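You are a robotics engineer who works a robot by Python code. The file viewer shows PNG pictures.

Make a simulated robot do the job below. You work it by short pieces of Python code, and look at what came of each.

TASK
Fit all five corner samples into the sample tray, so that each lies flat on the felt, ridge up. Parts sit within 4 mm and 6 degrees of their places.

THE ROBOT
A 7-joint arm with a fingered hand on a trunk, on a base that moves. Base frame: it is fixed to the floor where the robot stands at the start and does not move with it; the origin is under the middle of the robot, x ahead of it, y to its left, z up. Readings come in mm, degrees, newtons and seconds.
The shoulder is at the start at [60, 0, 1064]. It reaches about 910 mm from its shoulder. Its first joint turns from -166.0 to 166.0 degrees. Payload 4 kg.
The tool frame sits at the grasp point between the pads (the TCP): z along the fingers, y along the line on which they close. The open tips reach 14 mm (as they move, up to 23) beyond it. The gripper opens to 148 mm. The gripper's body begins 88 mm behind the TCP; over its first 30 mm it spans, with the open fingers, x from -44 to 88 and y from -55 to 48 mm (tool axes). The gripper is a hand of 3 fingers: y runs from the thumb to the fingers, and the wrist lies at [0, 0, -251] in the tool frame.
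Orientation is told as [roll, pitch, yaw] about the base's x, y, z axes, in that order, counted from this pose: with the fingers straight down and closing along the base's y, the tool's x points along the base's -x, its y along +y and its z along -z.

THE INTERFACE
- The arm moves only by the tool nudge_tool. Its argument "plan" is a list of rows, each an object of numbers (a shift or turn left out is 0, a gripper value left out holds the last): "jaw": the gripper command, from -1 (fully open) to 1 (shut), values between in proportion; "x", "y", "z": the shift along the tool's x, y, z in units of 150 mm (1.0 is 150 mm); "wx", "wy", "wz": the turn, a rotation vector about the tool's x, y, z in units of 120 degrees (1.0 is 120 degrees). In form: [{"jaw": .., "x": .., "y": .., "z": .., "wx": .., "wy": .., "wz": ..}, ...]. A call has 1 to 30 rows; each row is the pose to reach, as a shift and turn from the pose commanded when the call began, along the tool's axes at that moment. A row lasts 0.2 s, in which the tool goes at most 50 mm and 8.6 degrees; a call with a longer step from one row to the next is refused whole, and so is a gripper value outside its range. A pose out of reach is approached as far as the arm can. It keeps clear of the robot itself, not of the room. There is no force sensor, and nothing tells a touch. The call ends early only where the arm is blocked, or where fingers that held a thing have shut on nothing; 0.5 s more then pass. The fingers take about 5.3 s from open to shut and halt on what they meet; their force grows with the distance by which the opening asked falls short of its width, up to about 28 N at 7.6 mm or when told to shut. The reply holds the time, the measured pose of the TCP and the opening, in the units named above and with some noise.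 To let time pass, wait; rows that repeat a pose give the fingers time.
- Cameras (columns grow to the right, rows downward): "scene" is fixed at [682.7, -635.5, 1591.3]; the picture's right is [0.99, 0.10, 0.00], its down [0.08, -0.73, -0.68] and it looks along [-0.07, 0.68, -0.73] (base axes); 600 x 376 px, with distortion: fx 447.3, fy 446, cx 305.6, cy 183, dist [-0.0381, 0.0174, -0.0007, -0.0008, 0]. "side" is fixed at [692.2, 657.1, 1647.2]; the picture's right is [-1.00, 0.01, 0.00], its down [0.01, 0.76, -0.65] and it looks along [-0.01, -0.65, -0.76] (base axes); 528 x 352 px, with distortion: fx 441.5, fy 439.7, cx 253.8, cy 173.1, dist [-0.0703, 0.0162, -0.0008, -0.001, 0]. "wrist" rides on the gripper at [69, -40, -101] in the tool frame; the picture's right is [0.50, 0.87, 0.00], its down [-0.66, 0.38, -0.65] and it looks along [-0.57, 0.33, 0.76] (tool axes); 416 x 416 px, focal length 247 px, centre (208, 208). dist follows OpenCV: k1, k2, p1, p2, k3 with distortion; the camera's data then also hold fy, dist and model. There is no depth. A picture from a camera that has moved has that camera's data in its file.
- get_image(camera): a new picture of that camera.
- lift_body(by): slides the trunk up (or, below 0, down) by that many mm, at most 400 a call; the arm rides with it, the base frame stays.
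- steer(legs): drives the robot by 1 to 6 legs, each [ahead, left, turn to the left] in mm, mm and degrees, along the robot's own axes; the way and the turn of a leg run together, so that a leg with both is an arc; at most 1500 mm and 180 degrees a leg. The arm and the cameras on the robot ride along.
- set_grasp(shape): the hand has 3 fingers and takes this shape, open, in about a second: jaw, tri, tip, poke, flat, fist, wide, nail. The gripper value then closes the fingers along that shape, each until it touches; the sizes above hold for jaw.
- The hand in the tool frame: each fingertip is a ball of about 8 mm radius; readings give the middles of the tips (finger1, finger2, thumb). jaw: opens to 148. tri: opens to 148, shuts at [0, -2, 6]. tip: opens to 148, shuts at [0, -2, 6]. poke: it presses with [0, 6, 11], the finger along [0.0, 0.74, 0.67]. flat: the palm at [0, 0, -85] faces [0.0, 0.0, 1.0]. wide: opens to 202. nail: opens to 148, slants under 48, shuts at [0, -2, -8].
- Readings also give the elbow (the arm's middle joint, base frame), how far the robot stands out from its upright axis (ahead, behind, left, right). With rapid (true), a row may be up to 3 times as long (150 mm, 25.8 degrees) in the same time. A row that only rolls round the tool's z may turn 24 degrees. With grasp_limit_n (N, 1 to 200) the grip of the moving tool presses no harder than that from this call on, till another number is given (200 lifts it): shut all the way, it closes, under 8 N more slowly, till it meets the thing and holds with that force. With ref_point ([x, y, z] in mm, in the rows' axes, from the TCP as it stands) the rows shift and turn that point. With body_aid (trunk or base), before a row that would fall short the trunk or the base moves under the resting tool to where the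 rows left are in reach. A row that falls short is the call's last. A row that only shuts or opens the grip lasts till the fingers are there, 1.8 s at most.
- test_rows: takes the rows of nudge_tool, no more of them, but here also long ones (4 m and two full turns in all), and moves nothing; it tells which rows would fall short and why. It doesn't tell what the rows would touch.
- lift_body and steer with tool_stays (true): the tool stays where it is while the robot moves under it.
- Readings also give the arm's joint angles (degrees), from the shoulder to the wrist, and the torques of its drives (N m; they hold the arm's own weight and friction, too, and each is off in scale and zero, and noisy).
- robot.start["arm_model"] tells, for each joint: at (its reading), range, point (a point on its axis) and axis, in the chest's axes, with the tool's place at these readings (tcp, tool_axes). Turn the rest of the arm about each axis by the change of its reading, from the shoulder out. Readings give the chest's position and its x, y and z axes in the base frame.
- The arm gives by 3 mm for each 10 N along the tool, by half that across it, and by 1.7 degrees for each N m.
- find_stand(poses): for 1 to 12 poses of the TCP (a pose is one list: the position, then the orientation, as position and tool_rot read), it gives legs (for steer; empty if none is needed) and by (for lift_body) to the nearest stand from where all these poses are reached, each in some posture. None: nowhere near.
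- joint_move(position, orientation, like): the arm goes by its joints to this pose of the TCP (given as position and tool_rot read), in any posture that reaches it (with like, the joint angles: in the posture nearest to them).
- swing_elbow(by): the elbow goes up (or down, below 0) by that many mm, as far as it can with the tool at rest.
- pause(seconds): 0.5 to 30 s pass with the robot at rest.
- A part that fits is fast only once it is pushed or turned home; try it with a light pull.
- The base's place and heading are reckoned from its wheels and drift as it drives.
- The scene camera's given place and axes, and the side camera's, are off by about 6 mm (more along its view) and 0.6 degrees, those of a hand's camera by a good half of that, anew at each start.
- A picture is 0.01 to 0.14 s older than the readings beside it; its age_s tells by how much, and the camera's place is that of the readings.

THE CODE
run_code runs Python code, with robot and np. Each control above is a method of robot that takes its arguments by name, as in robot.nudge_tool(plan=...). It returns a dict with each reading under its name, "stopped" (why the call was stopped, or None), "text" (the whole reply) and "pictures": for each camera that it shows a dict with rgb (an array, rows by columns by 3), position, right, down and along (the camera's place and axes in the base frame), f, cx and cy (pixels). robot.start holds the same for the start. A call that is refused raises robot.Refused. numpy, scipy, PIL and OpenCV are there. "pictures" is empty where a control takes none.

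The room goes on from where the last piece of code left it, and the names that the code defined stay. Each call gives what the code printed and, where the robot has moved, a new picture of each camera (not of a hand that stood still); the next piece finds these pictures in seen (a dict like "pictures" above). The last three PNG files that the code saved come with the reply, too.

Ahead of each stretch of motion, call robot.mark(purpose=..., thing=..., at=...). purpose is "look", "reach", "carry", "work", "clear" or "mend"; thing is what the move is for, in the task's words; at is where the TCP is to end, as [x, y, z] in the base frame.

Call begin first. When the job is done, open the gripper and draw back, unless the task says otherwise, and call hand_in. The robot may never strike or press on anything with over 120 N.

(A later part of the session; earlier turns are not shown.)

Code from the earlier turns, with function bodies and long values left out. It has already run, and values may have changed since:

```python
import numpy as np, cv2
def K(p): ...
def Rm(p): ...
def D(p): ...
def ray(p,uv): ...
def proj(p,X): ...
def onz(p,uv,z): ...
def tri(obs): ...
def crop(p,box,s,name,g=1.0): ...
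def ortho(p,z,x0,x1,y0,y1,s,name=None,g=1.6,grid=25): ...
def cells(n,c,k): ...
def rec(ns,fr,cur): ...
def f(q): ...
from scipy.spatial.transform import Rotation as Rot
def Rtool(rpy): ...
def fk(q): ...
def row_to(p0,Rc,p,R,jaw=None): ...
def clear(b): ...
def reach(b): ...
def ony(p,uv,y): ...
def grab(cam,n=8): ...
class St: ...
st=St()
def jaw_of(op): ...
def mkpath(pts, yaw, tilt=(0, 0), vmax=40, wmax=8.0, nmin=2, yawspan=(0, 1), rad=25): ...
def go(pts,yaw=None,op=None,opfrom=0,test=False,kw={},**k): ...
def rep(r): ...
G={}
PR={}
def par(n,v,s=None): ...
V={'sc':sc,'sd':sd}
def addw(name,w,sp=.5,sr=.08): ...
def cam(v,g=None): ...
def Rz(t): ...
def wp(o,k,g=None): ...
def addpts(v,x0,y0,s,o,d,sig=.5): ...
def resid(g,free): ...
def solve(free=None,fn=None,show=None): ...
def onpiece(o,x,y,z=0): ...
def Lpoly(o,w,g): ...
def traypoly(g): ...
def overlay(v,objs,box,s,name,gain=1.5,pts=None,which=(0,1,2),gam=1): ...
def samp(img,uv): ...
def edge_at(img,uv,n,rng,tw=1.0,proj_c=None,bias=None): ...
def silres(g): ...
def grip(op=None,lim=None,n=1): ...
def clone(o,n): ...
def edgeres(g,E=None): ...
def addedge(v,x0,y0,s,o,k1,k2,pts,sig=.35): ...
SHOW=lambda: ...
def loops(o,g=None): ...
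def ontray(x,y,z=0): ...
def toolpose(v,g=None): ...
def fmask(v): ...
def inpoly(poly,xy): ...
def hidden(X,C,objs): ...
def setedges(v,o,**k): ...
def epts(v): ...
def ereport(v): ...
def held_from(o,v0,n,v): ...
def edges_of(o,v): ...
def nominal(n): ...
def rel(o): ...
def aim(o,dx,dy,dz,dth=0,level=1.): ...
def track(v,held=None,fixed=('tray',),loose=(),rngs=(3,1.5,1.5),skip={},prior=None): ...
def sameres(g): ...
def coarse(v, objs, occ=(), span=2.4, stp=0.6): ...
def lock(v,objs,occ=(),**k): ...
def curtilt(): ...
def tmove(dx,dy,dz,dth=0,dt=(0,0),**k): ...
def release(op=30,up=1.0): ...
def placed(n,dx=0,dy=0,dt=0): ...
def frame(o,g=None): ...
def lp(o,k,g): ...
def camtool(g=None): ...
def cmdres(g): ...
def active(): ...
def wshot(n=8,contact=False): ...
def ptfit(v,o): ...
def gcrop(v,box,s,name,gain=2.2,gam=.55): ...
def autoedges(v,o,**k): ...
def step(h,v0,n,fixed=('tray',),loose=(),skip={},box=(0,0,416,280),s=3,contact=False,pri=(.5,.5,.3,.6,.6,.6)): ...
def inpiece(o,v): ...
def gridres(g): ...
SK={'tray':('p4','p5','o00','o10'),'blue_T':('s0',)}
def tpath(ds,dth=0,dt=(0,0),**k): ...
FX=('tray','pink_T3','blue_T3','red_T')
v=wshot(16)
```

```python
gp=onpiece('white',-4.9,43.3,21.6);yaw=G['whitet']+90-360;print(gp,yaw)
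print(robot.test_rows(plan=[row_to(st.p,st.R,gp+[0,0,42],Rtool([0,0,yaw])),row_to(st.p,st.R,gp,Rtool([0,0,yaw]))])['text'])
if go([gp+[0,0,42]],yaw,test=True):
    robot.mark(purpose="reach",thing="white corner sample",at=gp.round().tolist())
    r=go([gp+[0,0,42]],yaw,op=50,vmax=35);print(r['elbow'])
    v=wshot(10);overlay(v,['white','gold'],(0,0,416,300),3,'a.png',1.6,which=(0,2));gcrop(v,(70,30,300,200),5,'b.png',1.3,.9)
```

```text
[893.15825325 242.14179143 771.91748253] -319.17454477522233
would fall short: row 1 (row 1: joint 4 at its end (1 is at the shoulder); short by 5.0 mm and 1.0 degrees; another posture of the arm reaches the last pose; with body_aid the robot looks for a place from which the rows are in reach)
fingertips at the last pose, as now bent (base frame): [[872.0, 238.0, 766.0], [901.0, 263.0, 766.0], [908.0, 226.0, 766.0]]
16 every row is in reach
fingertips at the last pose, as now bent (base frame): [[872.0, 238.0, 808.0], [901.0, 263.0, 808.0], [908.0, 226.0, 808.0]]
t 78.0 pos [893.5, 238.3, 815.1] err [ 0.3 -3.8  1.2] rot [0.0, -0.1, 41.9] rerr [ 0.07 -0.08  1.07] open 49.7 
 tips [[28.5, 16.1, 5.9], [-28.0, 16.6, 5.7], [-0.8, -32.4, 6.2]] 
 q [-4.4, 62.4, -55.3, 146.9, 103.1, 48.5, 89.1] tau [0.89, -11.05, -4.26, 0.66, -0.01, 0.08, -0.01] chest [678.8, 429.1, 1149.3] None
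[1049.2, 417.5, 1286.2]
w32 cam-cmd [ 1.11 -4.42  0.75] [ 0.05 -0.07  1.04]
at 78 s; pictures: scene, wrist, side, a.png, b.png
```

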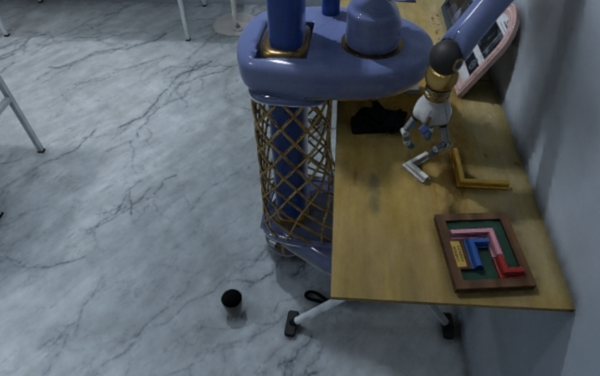

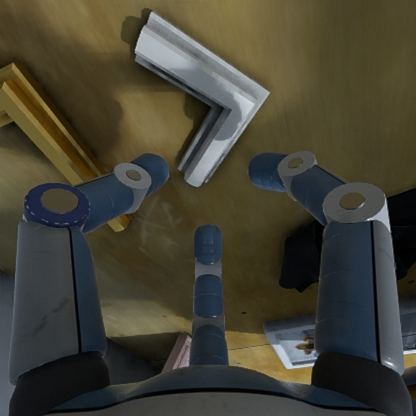

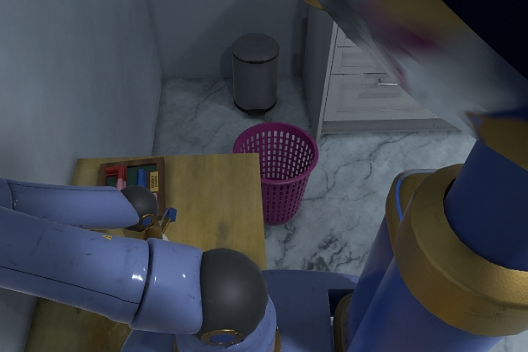

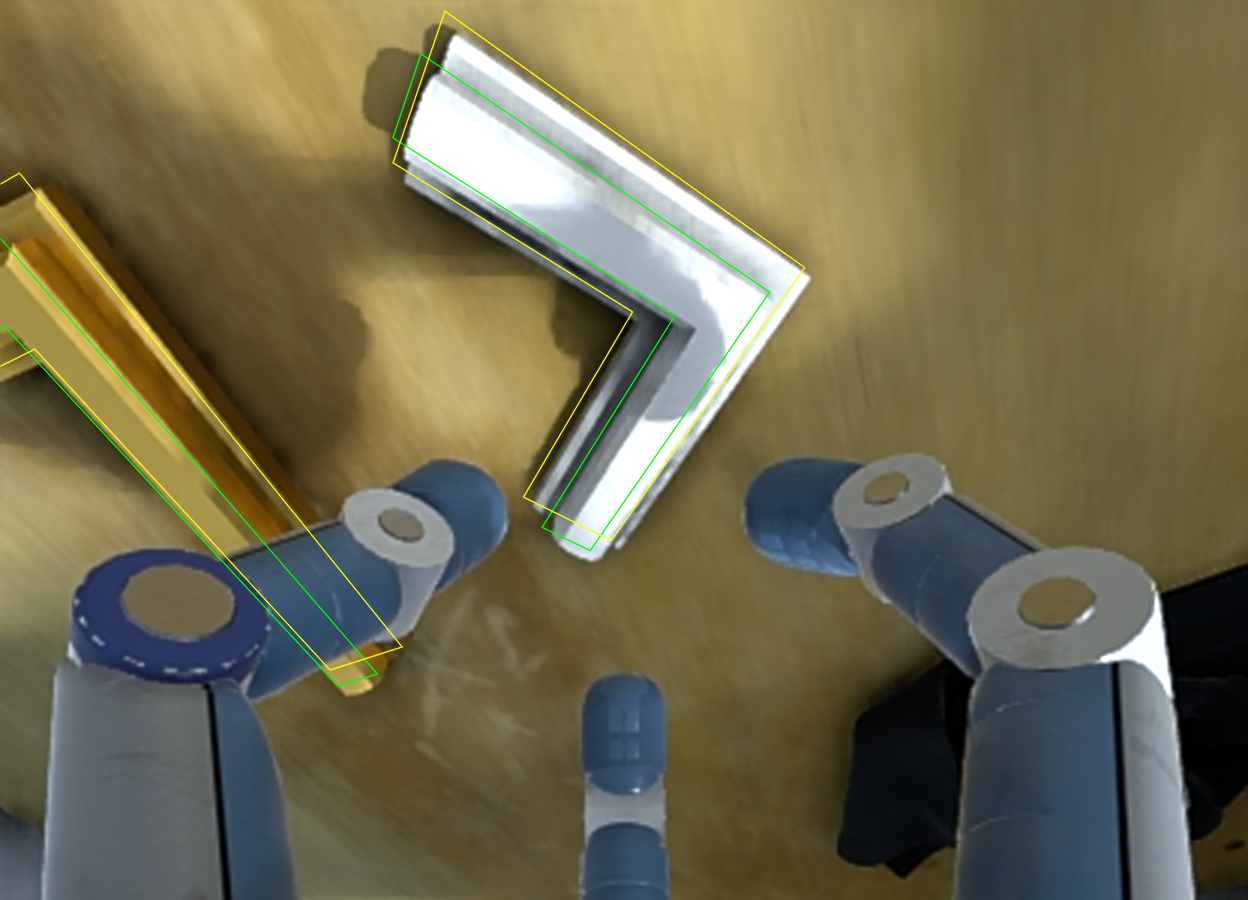

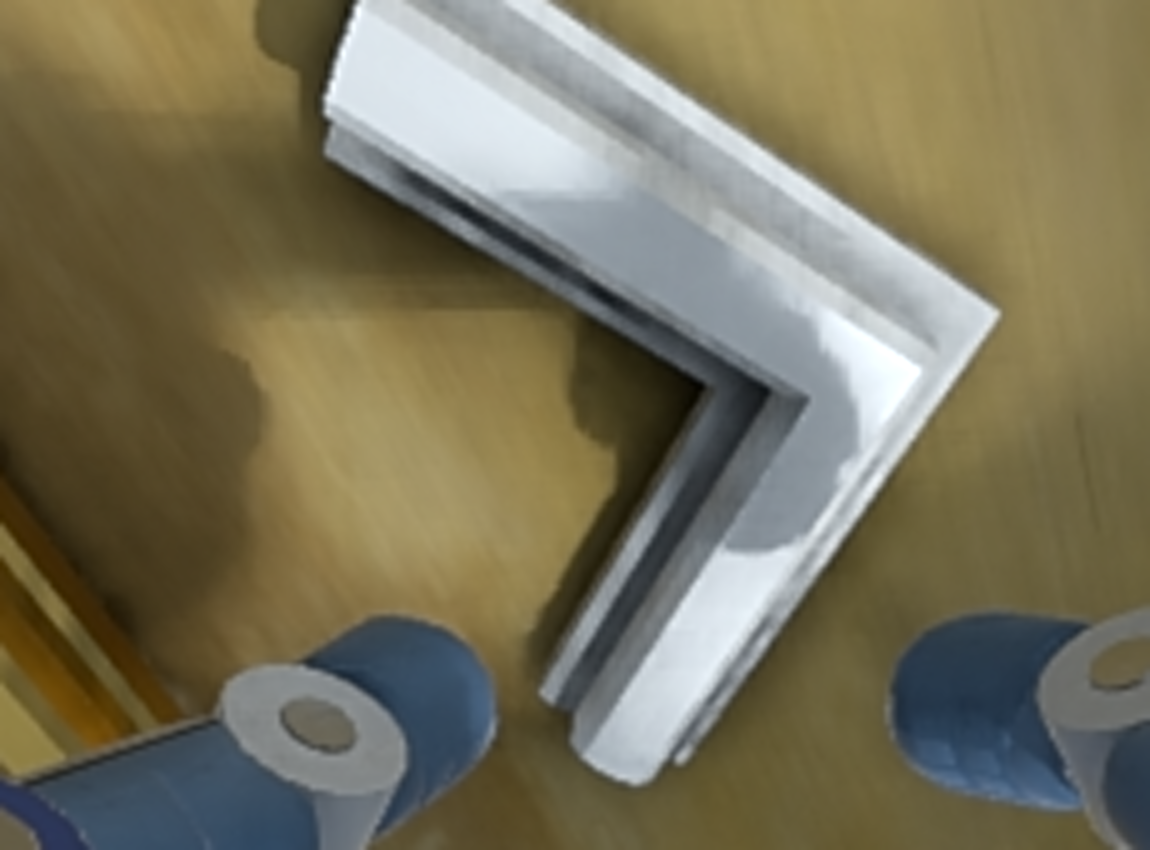

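```python
V['w32']['position']=V['w32']['position']+np.array([.35,-2.05,.5])
addpts('w32',70,30,5,'white',dict(s0=(1000,314),s2=(324,155),s3=(707,388),s4=(538,693),s5=(684,767)),.45)
addpts('w32',0,0,3,'white',dict(s1=(454,33)),.6)
ptfit('w32','white');track('w32',None,(),('white',),rngs=(1.5,))
gp=onpiece('white',-4.9,43.3,21.6);yaw=G['whitet']+90-360;print(gp,yaw)
r=go([gp+[0,0,15]],yaw,op=36,vmax=12);print(r['elbow'])
v=wshot(contact=True);lock(v,['white'],span=3);track(v,None,('white',),(),rngs=(2,1.5));print('true-cmd',(toolpose(v)[0]-st.p).round(2));inpiece('white',v)
overlay(v,['white'],(70,20,330,260),4,'a.png',1.5,pts=epts(v))
```

```text
rms 0.45 78 w32_0=0.00(0.70) w32_1=-0.12(0.58) w32_2=0.14(0.53) w32_3=-0.03(0.11) w32_4=0.01(0.12) w32_5=0.01(0.12) whitex=863.25(0.79) whitey=210.74(0.79) whitet=-48.49(0.18)
w32 white.s2:-0.03±0.09(18) white.f3:0.06±0.11(4) white.s3:0.16±0.07(14) white.s5:0.16±0.06(21)
[892.42649895 243.10834143 771.91748253] -318.48847527631926
t 79.5 pos [894.3, 239.9, 787.4] err [ 1.9 -3.2  0.5] rot [0.1, -0.1, 42.5] rerr [ 0.14 -0.01  0.99] open 34.4 
 tips [[21.8, 13.8, 5.6], [-22.3, 12.7, 6.0], [0.0, -25.9, 5.2]] 
 q [-2.5, 67.1, -50.5, 144.9, 109.6, 49.2, 85.8] tau [0.32, -11.53, -4.15, 1.76, 0.06, 0.04, -0.09] chest [678.8, 429.2, 1149.3] None
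[1058.1, 413.1, 1258.1]
w33 cam-cmd [ 2.3  -4.1   0.19] [ 0.21 -0.14  1.08]
coarse [-0.6  0.   0. ]
rms 0.21 69 w33_0=-0.26(0.29) w33_1=-0.12(0.32) w33_2=0.61(0.54) w33_3=-0.01(0.11) w33_4=0.03(0.11) w33_5=-0.00(0.11)
w33 white.s2:-0.02±0.12(21) white.f3:0.09±0.07(11) white.s3:0.09±0.03(10) white.s5:0.21±0.09(21)
true-cmd [ 2.51 -3.51 -0.23]
TCP in piece frame [-0.61 42.85 36.37]
at 79 s; pictures: scene, wrist, side, a.png
```

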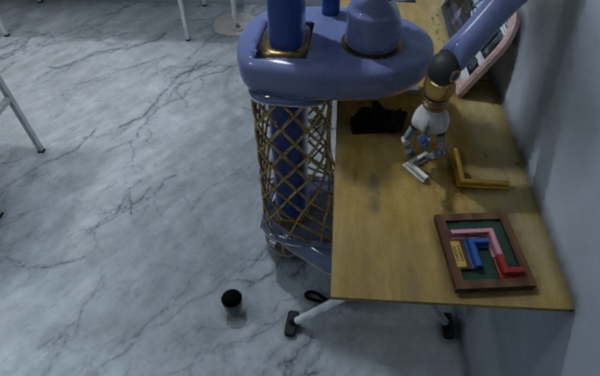

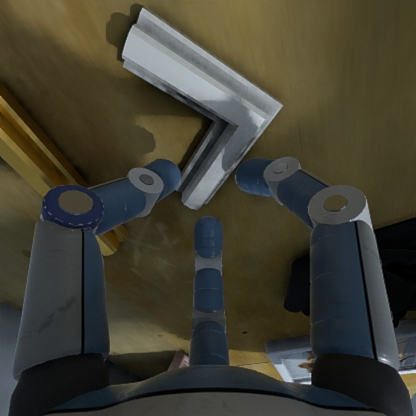

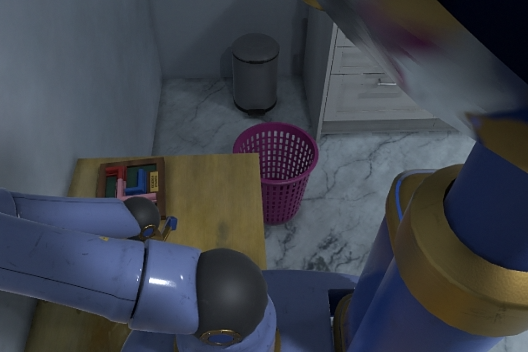

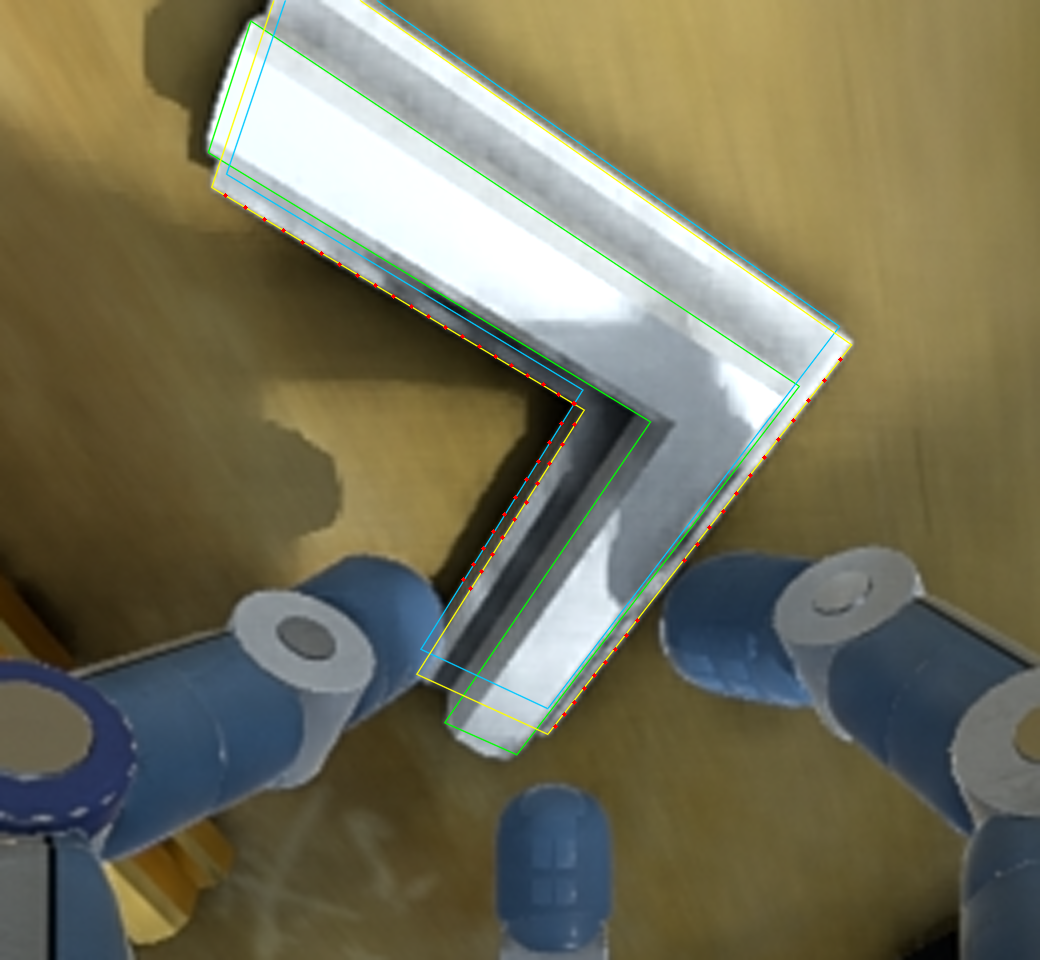

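```python
p_,R_=toolpose('w33');Rr=Rtool(st.last['tool_rot']);R_=Rot.from_matrix([R_,Rr]).mean().as_matrix()
st.yaw+=np.degrees(Rot.from_matrix(R_@st.R.T).as_rotvec())[2];st.p=p_.copy();st.R=R_
gp=onpiece('white',-4.9,43.3,21.5)
if go([gp+[0,0,10],gp],yaw,test=True):
    r=go([gp+[0,0,10],gp],yaw,vmax=6,yawspan=(0,.4),rad=3);print(r['elbow'])
    v=wshot();lock(v,['white']);track(v,None,('white',),(),rngs=(2,1.5));print('true-cmd',(toolpose(v)[0]-st.p).round(2));inpiece('white',v)
    overlay(v,['white'],(70,0,330,260),4,'a.png',1.5,pts=epts(v))
```

```text
2 every row is in reach
fingertips at the last pose, as now bent (base frame): [[868.0, 238.0, 767.0], [900.0, 267.0, 766.0], [910.0, 223.0, 766.0]]
t 80.6 pos [892.5, 243.3, 772.1] err [0.1 0.2 0.3] rot [0.1, -0.1, 41.7] rerr [ 0.14 -0.01  0.19] open 35.3 
 tips [[21.8, 13.8, 5.6], [-22.3, 12.7, 6.0], [0.0, -25.9, 5.2]] 
 q [-1.7, 69.6, -48.2, 144.4, 113.5, 49.7, 84.6] tau [0.42, -11.59, -4.39, 2.07, 0.05, 0.08, -0.06] chest [678.8, 429.2, 1149.3] None
[1065.8, 411.6, 1243.8]
w34 cam-cmd [ 1.29 -0.29 -0.42] [ 0.08 -0.06  0.23]
coarse [ 0.  -0.6  0. ]
rms 0.12 64 w34_0=0.10(0.27) w34_1=-0.36(0.28) w34_2=-0.06(0.50) w34_3=-0.02(0.11) w34_4=0.01(0.11) w34_5=-0.03(0.11)
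w34 white.s2:0.01±0.12(24) white.f3:-0.01±0.04(8) white.s3:0.02±0.05(8) white.s5:0.02±0.09(18)
true-cmd [ 0.15 -0.34 -0.26]
TCP in piece frame [-4.54 43.19 21.24]
at 81 s; pictures: scene, wrist, side, a.png
```

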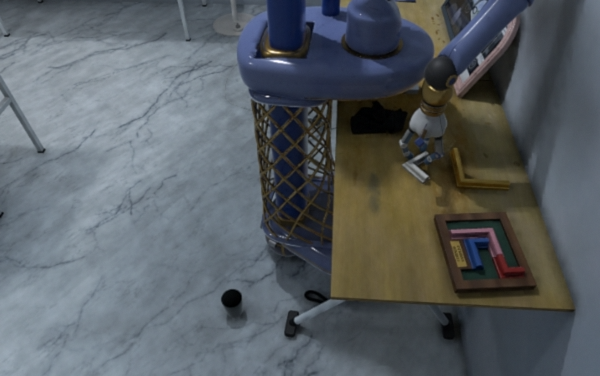

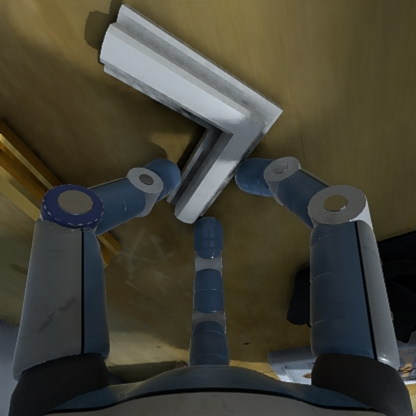

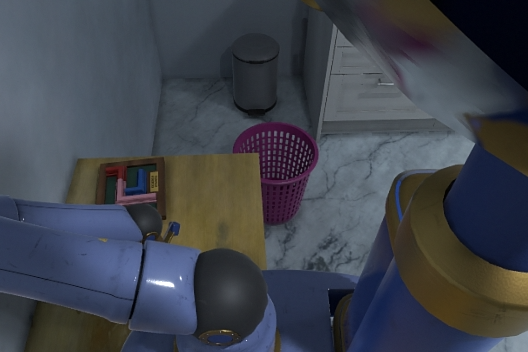

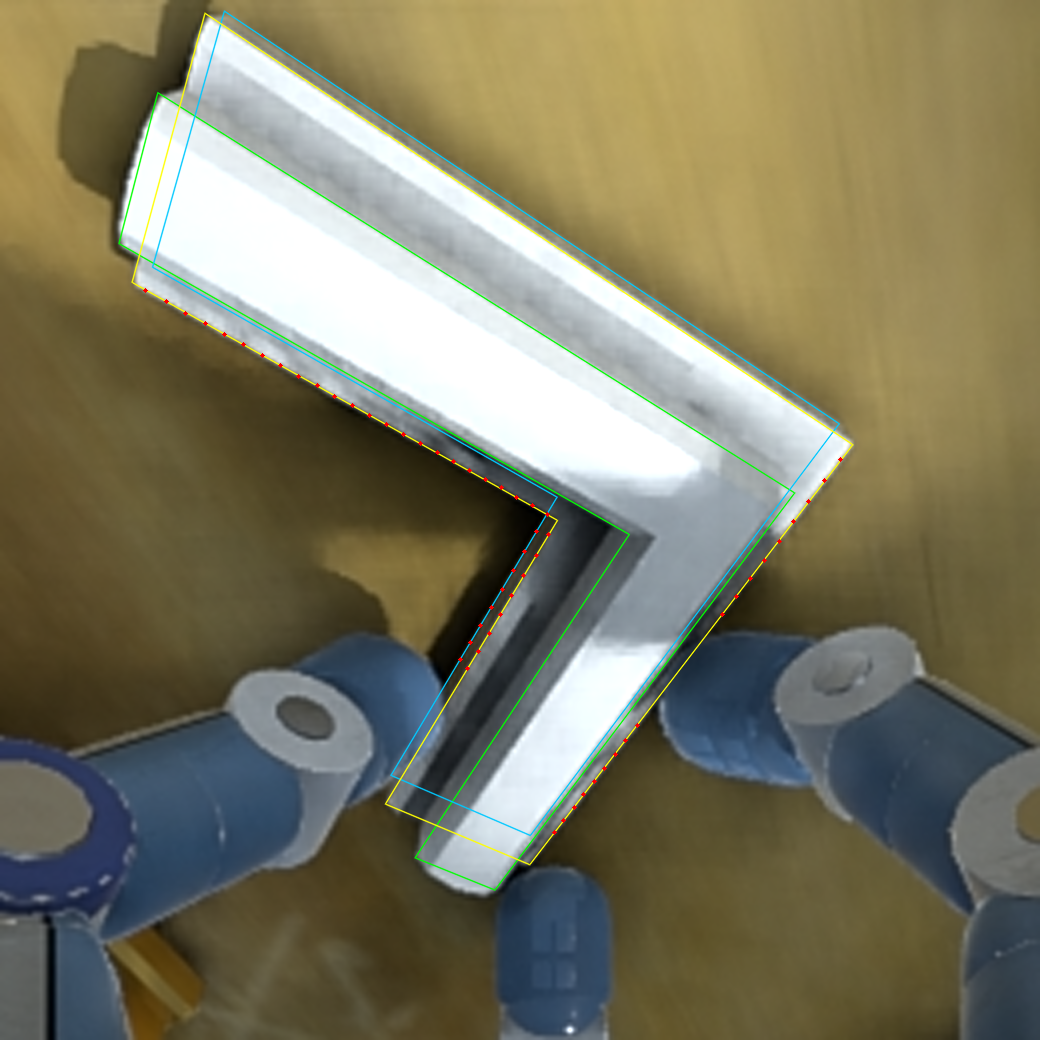

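```python
r=grip(lim=5,n=8)
v=wshot();held_from('white','w34','white_H0',v)
def edges_of(o,v,_f=edges_of):
    E=_f(o,v)
    if o.startswith('white'):
        p,R=frame(o);c=(cam(v)['position']-p)@R;L=Lpoly(o,G['wb'],G)
        for i in(0,2,3,5):
            if (f's{i}',f's{(i+1)%6}') not in E: E.append((f's{i}',f's{(i+1)%6}'))
        E=[e for e in E if e[0]!='f0']
    return E
track(v,'white_H0',(),rngs=(4,2,1.5));inpiece('white_H0',v)
overlay(v,['white_H0'],(70,0,330,260),4,'a.png',1.5,pts=epts(v))
```

```text
t 83.8 pos [892.6, 243.3, 772.2] err [0.2 0.2 0.4] rot [0.0, -0.1, 41.7] rerr [ 0.07 -0.07  0.19] open 18.4 
 tips [[5.1, 9.2, 5.2], [-9.7, 5.8, 1.2], [0.3, -20.9, 5.8]] 
 q [-1.8, 69.6, -48.2, 144.4, 113.7, 49.8, 84.5] tau [0.2, -11.23, -3.66, 1.88, -0.17, 0.05, -0.05] chest [678.7, 429.2, 1149.3] None
w35 cam-cmd [ 1.3  -0.29 -0.36] [ 0.02 -0.12  0.22]
rms 0.18 88 w35_0=0.09(0.68) w35_1=-0.03(0.67) w35_2=0.01(0.67) w35_3=-0.00(0.12) w35_4=-0.00(0.12) w35_5=-0.00(0.12) white_H0x=865.17(0.75) white_H0y=210.90(0.78) white_H0z=750.79(0.87) white_H0t=-48.03(0.29) white_H0a=0.52(1.30) white_H0b=0.77(0.96)
w35 white_H0.s2:0.01±0.07(23) white_H0.f3:-0.04±0.25(5) white_H0.s3:0.03±0.07(6) white_H0.s5:-0.01±0.33(4) white_H0.s0:0.00±0.06(38)
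TCP in piece frame [-5.8  42.17 20.54]
at 84 s; pictures: scene, wrist, side, a.png
```

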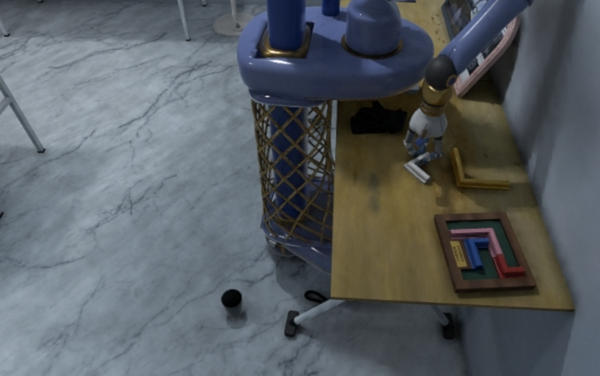

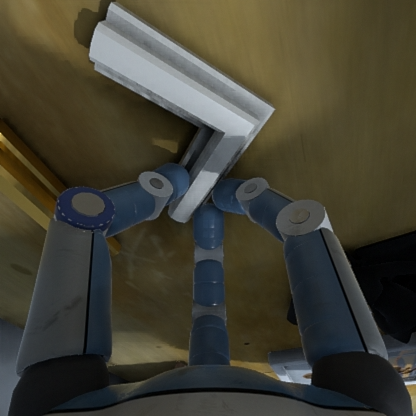

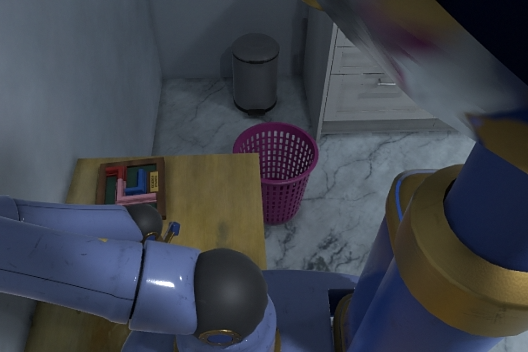

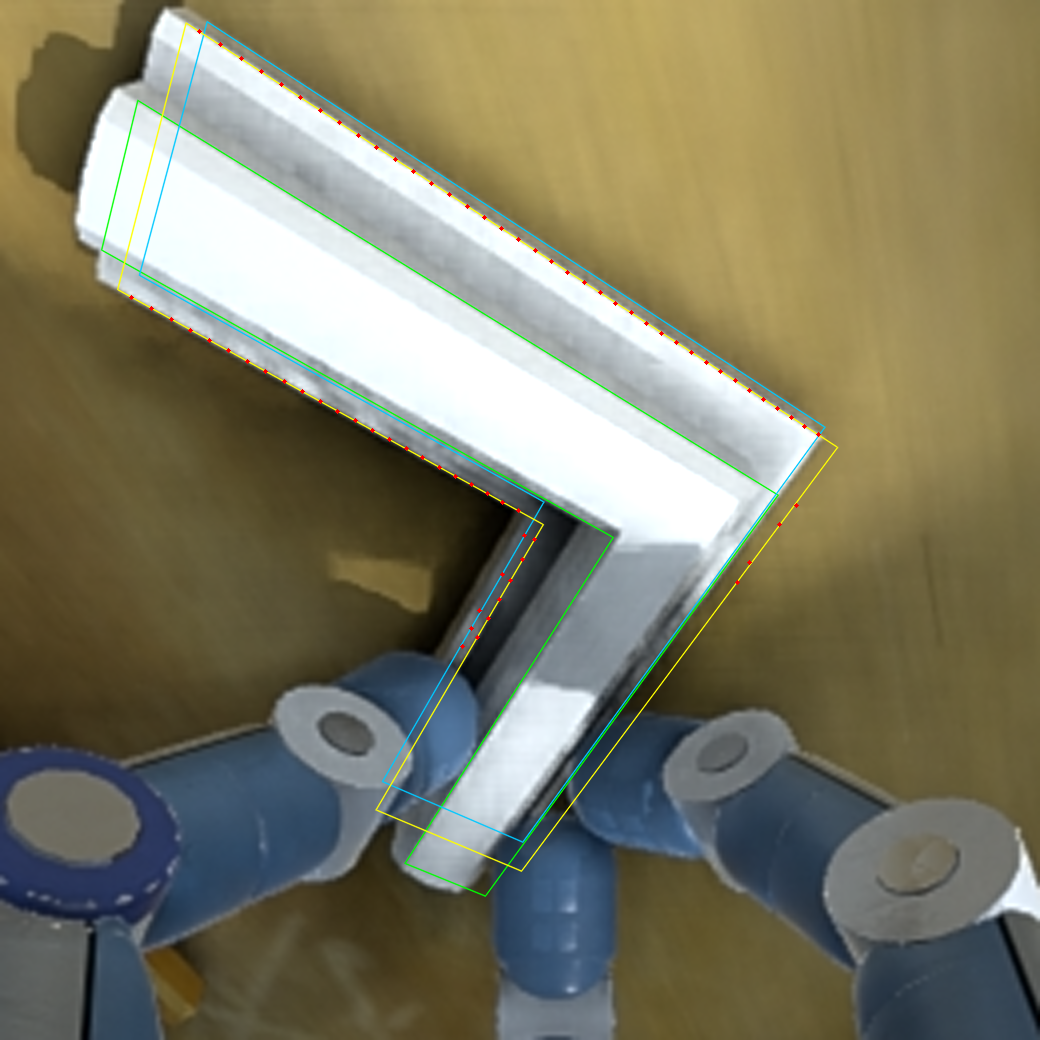

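```python
xy,th=nominal('white');tp=ontray(xy[0]-42.5,xy[1]-7.5,15)
robot.mark(purpose="carry",thing="white corner sample",at=tp.round().tolist())
r=go([st.p+[0,0,10],st.p+[4,-6,24]],vmax=7,rad=5)
v=wshot();held_from('white_H0','w35','white_H1',v)
overlay(v,['white_H1'],(70,0,330,260),4,'a.png',1.5);gcrop(v,(70,0,310,240),5,'b.png',1.3,.9);
```

```text
t 85.3 pos [896.4, 236.4, 797.8] err [-0.  -0.7  2. ] rot [-0.1, -0.2, 41.6] rerr [ 0.06 -0.22  0.09] open 18.2 
 tips [[5.1, 9.2, 5.2], [-9.7, 5.8, 1.2], [0.5, -20.4, 6.1]] 
 q [-2.9, 65.4, -52.2, 145.1, 106.8, 48.8, 88.2] tau [0.44, -11.59, -4.54, 1.33, -0.04, -0.03, -0.03] chest [678.8, 429.2, 1149.3] None
w36 cam-cmd [ 0.47 -0.93  0.67] [ 0.13 -0.1   0.14]
at 85 s; pictures: scene, wrist, side, a.png, b.png
```

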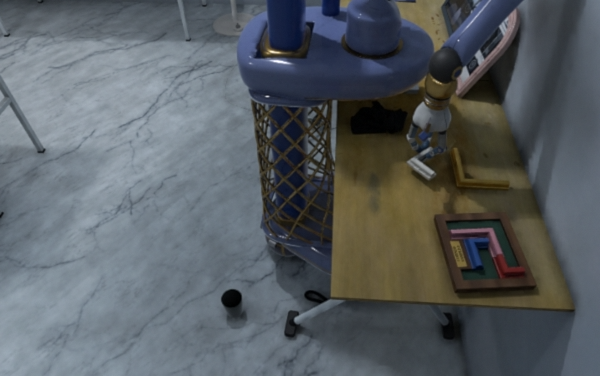

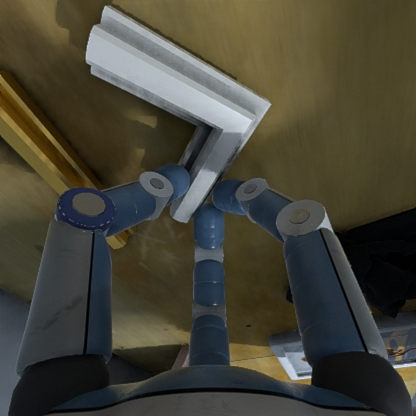

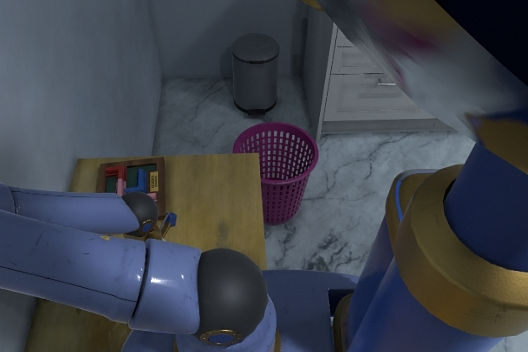

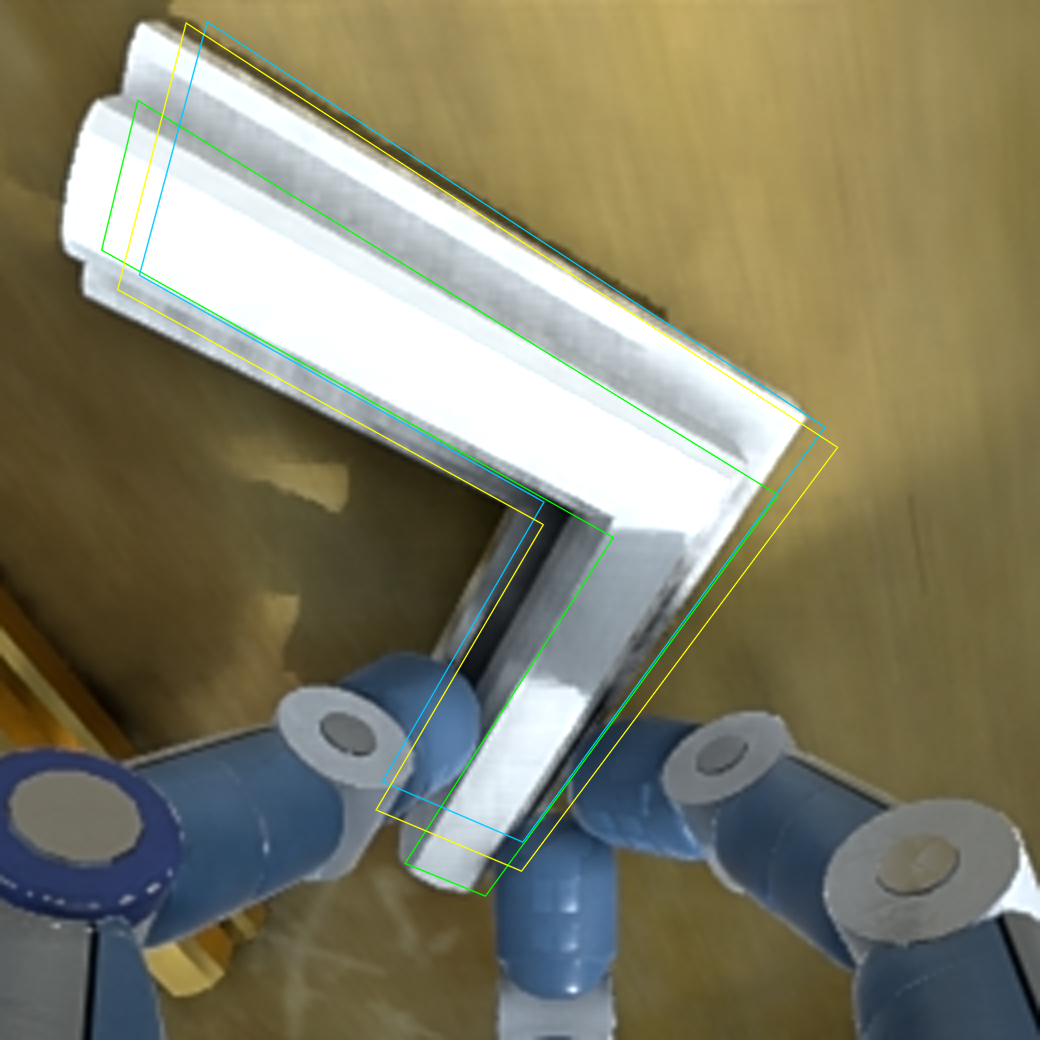

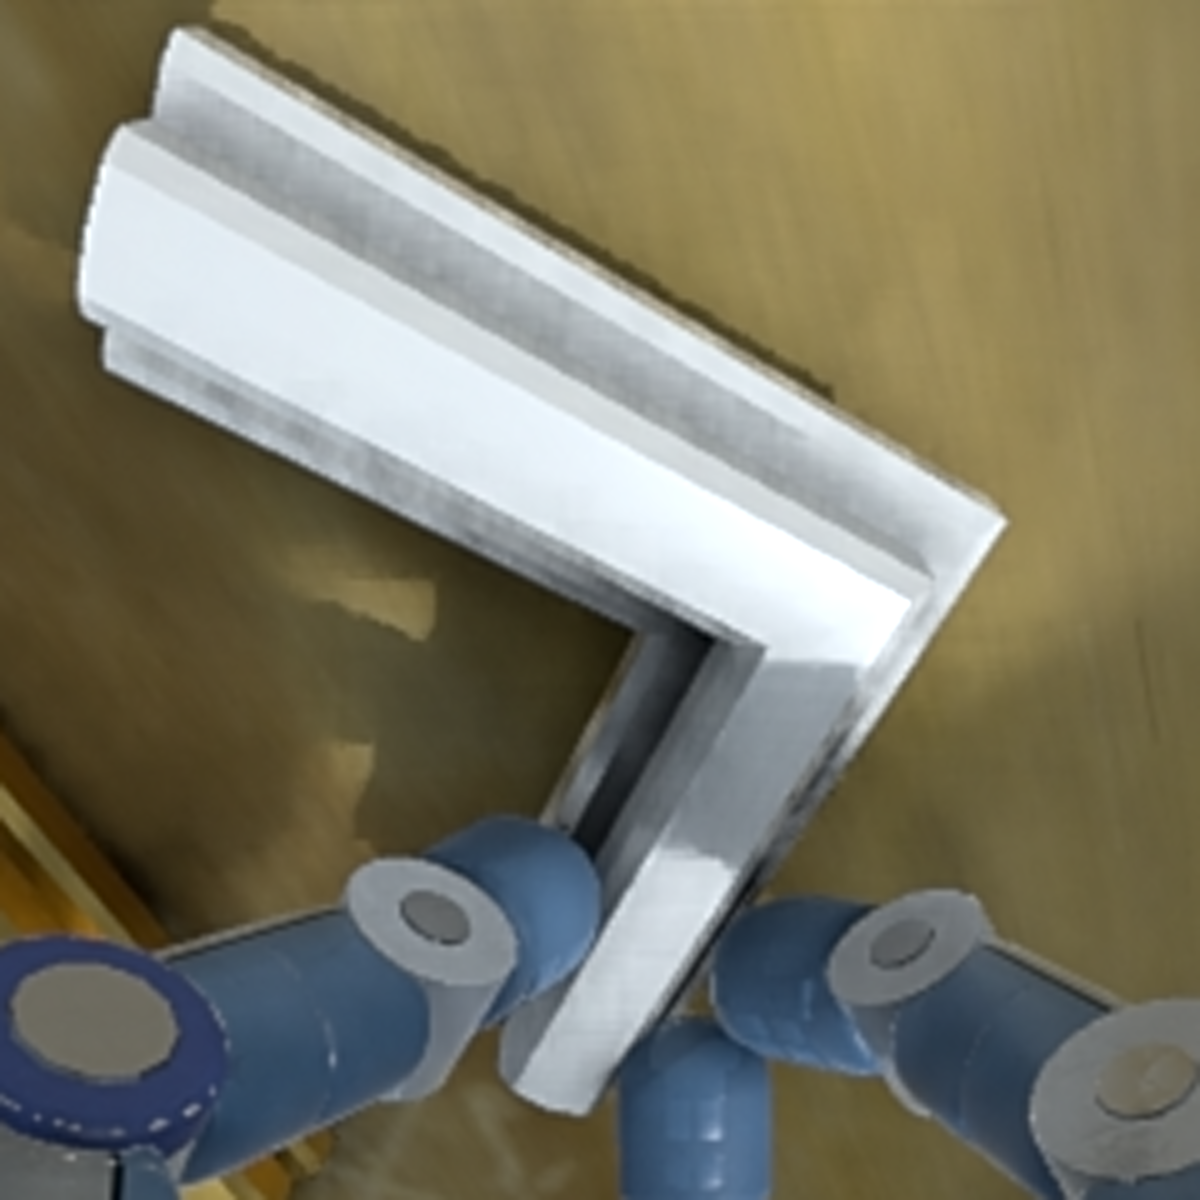

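```python
addpts('w36',70,0,5,'white_H1',dict(s0=(1009,520),s1=(175,29),s2=(104,366),s3=(636,630),w1=(118,128),w2=(82,311),v1=(153,117),w0=(931,584),w4=(500,1068)),.45)
for k,s in zip('xyztab',(6,6,6,8,10,10)): PR['white_H1'+k]=(G['white_H1'+k],s)
ptfit('w36','white_H1');track('w36','white_H1',(),rngs=(1.5,));inpiece('white_H1','w36')
def tipsin(o,v):
    p,R=frame(o);tp_,Rt=toolpose(v);print('tips in piece',((tp_+np.array(V[v]['r'][2]['fingertips'])@Rt.T-p)@R).round(1).tolist())
tipsin('white_H1','w36');tipsin('blue_H','w17');tipsin('pink_H','w10');tipsin('red_H','w26')
print([round(wp('white_H1',k)[2],1) for k in('f0','f1','f2','f4','f5')])
overlay('w36',['white_H1'],(70,0,330,260),4,'a.png',1.5,pts=epts('w36'))
```

```text
rms 0.54 110 w36_0=0.05(0.70) w36_1=0.04(0.70) w36_2=-0.01(0.70) w36_3=0.00(0.12) w36_4=-0.00(0.12) w36_5=-0.00(0.12) white_H1x=871.71(0.75) white_H1y=201.95(0.75) white_H1z=772.60(0.74) white_H1t=-46.08(0.19) white_H1a=1.74(0.36) white_H1b=-0.68(0.55)
w36 white_H1.s2:0.35±0.10(24) white_H1.s5:0.00±0.11(12) white_H1.s0:0.25±0.07(38) white_H1.s3:0.03±0.10(6)
TCP in piece frame [-7.6  42.69 22.72]
tips in piece [[-17.1, 37.8, 17.8], [-13.0, 52.6, 21.3], [12.7, 41.2, 16.4]]
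tips in piece [[33.3, -12.3, 18.5], [15.4, -12.6, 18.0], [23.4, 12.7, 18.3]]
tips in piece [[40.8, -13.0, 17.2], [21.1, -11.7, 18.4], [31.4, 12.8, 17.0]]
tips in piece [[7.7, -16.0, 16.4], [-14.9, 6.7, 16.0], [15.0, 14.5, 16.4]]
[np.float64(772.1), np.float64(773.0), np.float64(773.8), np.float64(774.7), np.float64(774.4)]
at 85 s; pictures: a.png
```

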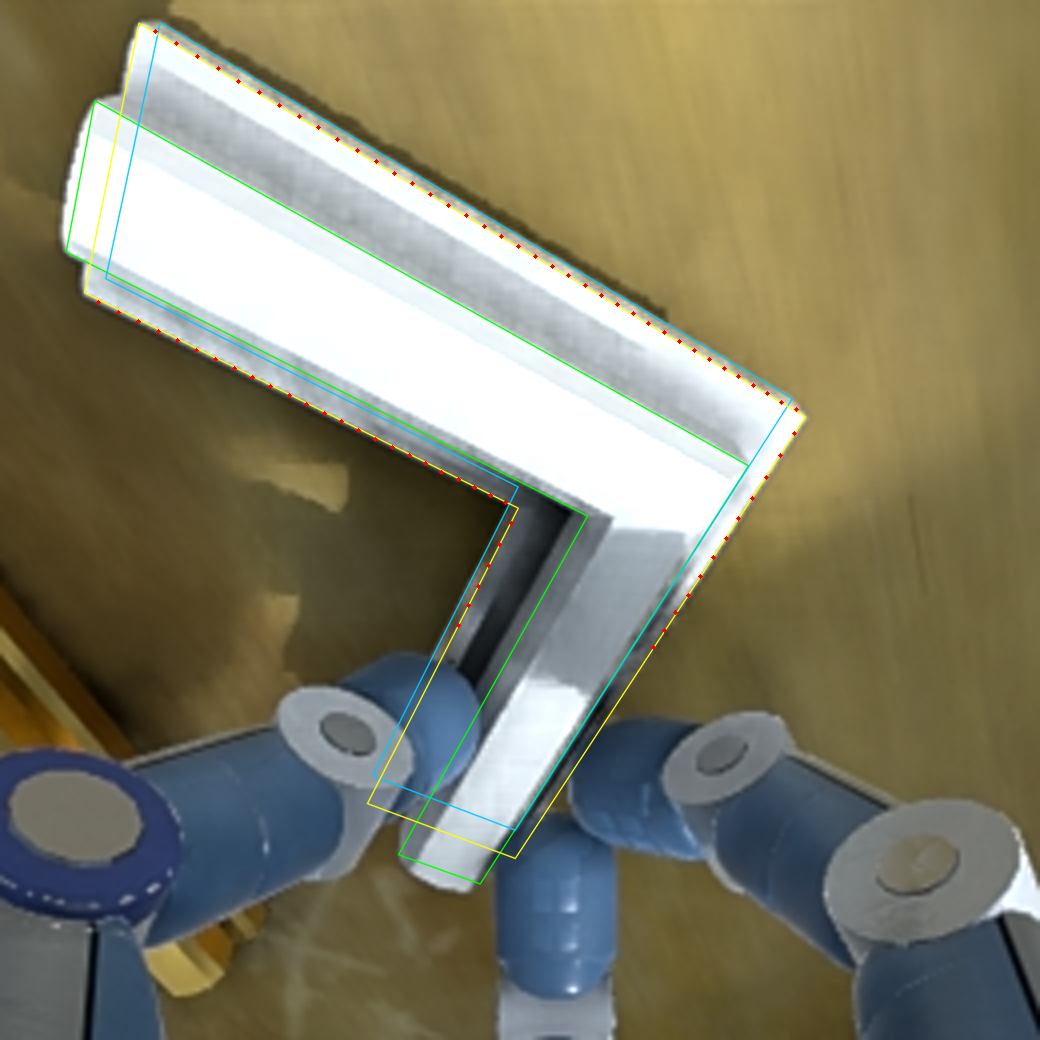

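```python
def aim(o,dx,dy,dz,dth=0,level=1.,tx=0,ty=0):
    pt,Rt=frame('tray');p,R=frame(o);xy,th=nominal(o)
    t=np.degrees(np.arctan2(R[1,0]-R[0,1],R[0,0]+R[1,1]));ab=Rot.from_matrix(Rz(t).T@R).as_rotvec()
    p1=pt+Rt@np.array([xy[0]+dx,xy[1]+dy,dz-G['dep']]);Rf=Rt@Rz(th+dth)
    R1=Rt@Rot.from_rotvec(np.radians([tx,ty,0])).as_matrix()@Rz(th+dth)@Rot.from_rotvec(ab*(1-level)).as_matrix();dR=R1@R.T
    gl=R.T@(st.p-p);gl[2]=0
    pn=p1+Rf@gl+dR@(st.p-(p+R@gl));Rn=dR@st.R;yaw=st.yaw+(G['tth']+th+dth-t+180)%360-180
    w=np.degrees(Rot.from_matrix(Rn@Rtool([0,0,yaw]).T).as_rotvec());yaw+=w[2]
    return pn,yaw,tuple(np.degrees(Rot.from_matrix(Rn@Rtool([0,0,yaw]).T).as_rotvec())[:2])
pn,yaw,tl=aim('white_H1',0,0,25,level=.7);print(pn,yaw,tl)
pts=[st.p+[18,-40,24],pn+[0,8,14],pn]
if go(pts,yaw,tilt=tl,test=True,yawspan=(.08,.95)):
    r=go(pts,yaw,tilt=tl,vmax=22,wmax=7,yawspan=(.08,.95));print(r['elbow'])
    v=wshot(14);held_from('white_H1','w36','white_H',v);lock(v,FX,['white_H'],span=3);held_from('white_H1','w36','white_H',v)
    overlay(v,list(FX)+['white_H'],(0,0,416,300),3,'a.png',1.8,which=(0,2));gcrop(v,(70,0,310,240),5,'b.png',1.3,.7);
```

```text
[ 983.7476051  -118.64354895  808.44946168] -173.40009636385514 (np.float64(-0.2792961312376404), np.float64(-1.2798378640189358))
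22 every row is in reach
fingertips at the last pose, as now bent (base frame): [[991.0, -127.0, 803.0], [975.0, -126.0, 807.0], [982.0, -99.0, 803.0]]
STOPPED stopped in row 19: the held thing left the tool; the commanded pose is now the measured one
t 89.4 pos [967.1, -33.1, 822.5] err [-16.6  85.5  14.1] rot [0.1, 0.9, 153.5] rerr [  0.38   0.28 -33.1 ] open 0.0 
 tips [[3.6, 2.9, 6.4], [-10.0, 5.9, 6.4], [0.3, -10.8, 7.0]] 
 q [27.1, 73.0, -57.8, 90.4, 71.3, 59.2, 8.7] tau [0.37, -16.4, -6.56, -1.64, -0.01, 0.15, -0.06] chest [678.3, 427.4, 1147.1] stopped in row 19: the held thing left the tool; the commanded pose is now the measured one
[1015.3, 250.3, 1227.3]
w37 cam-cmd [-15.54  84.3   15.02] [  0.43   0.44 -33.06]
coarse [ 1.2  3.  -2.4]
at 89 s; pictures: scene, wrist, side, a.png, b.png
```

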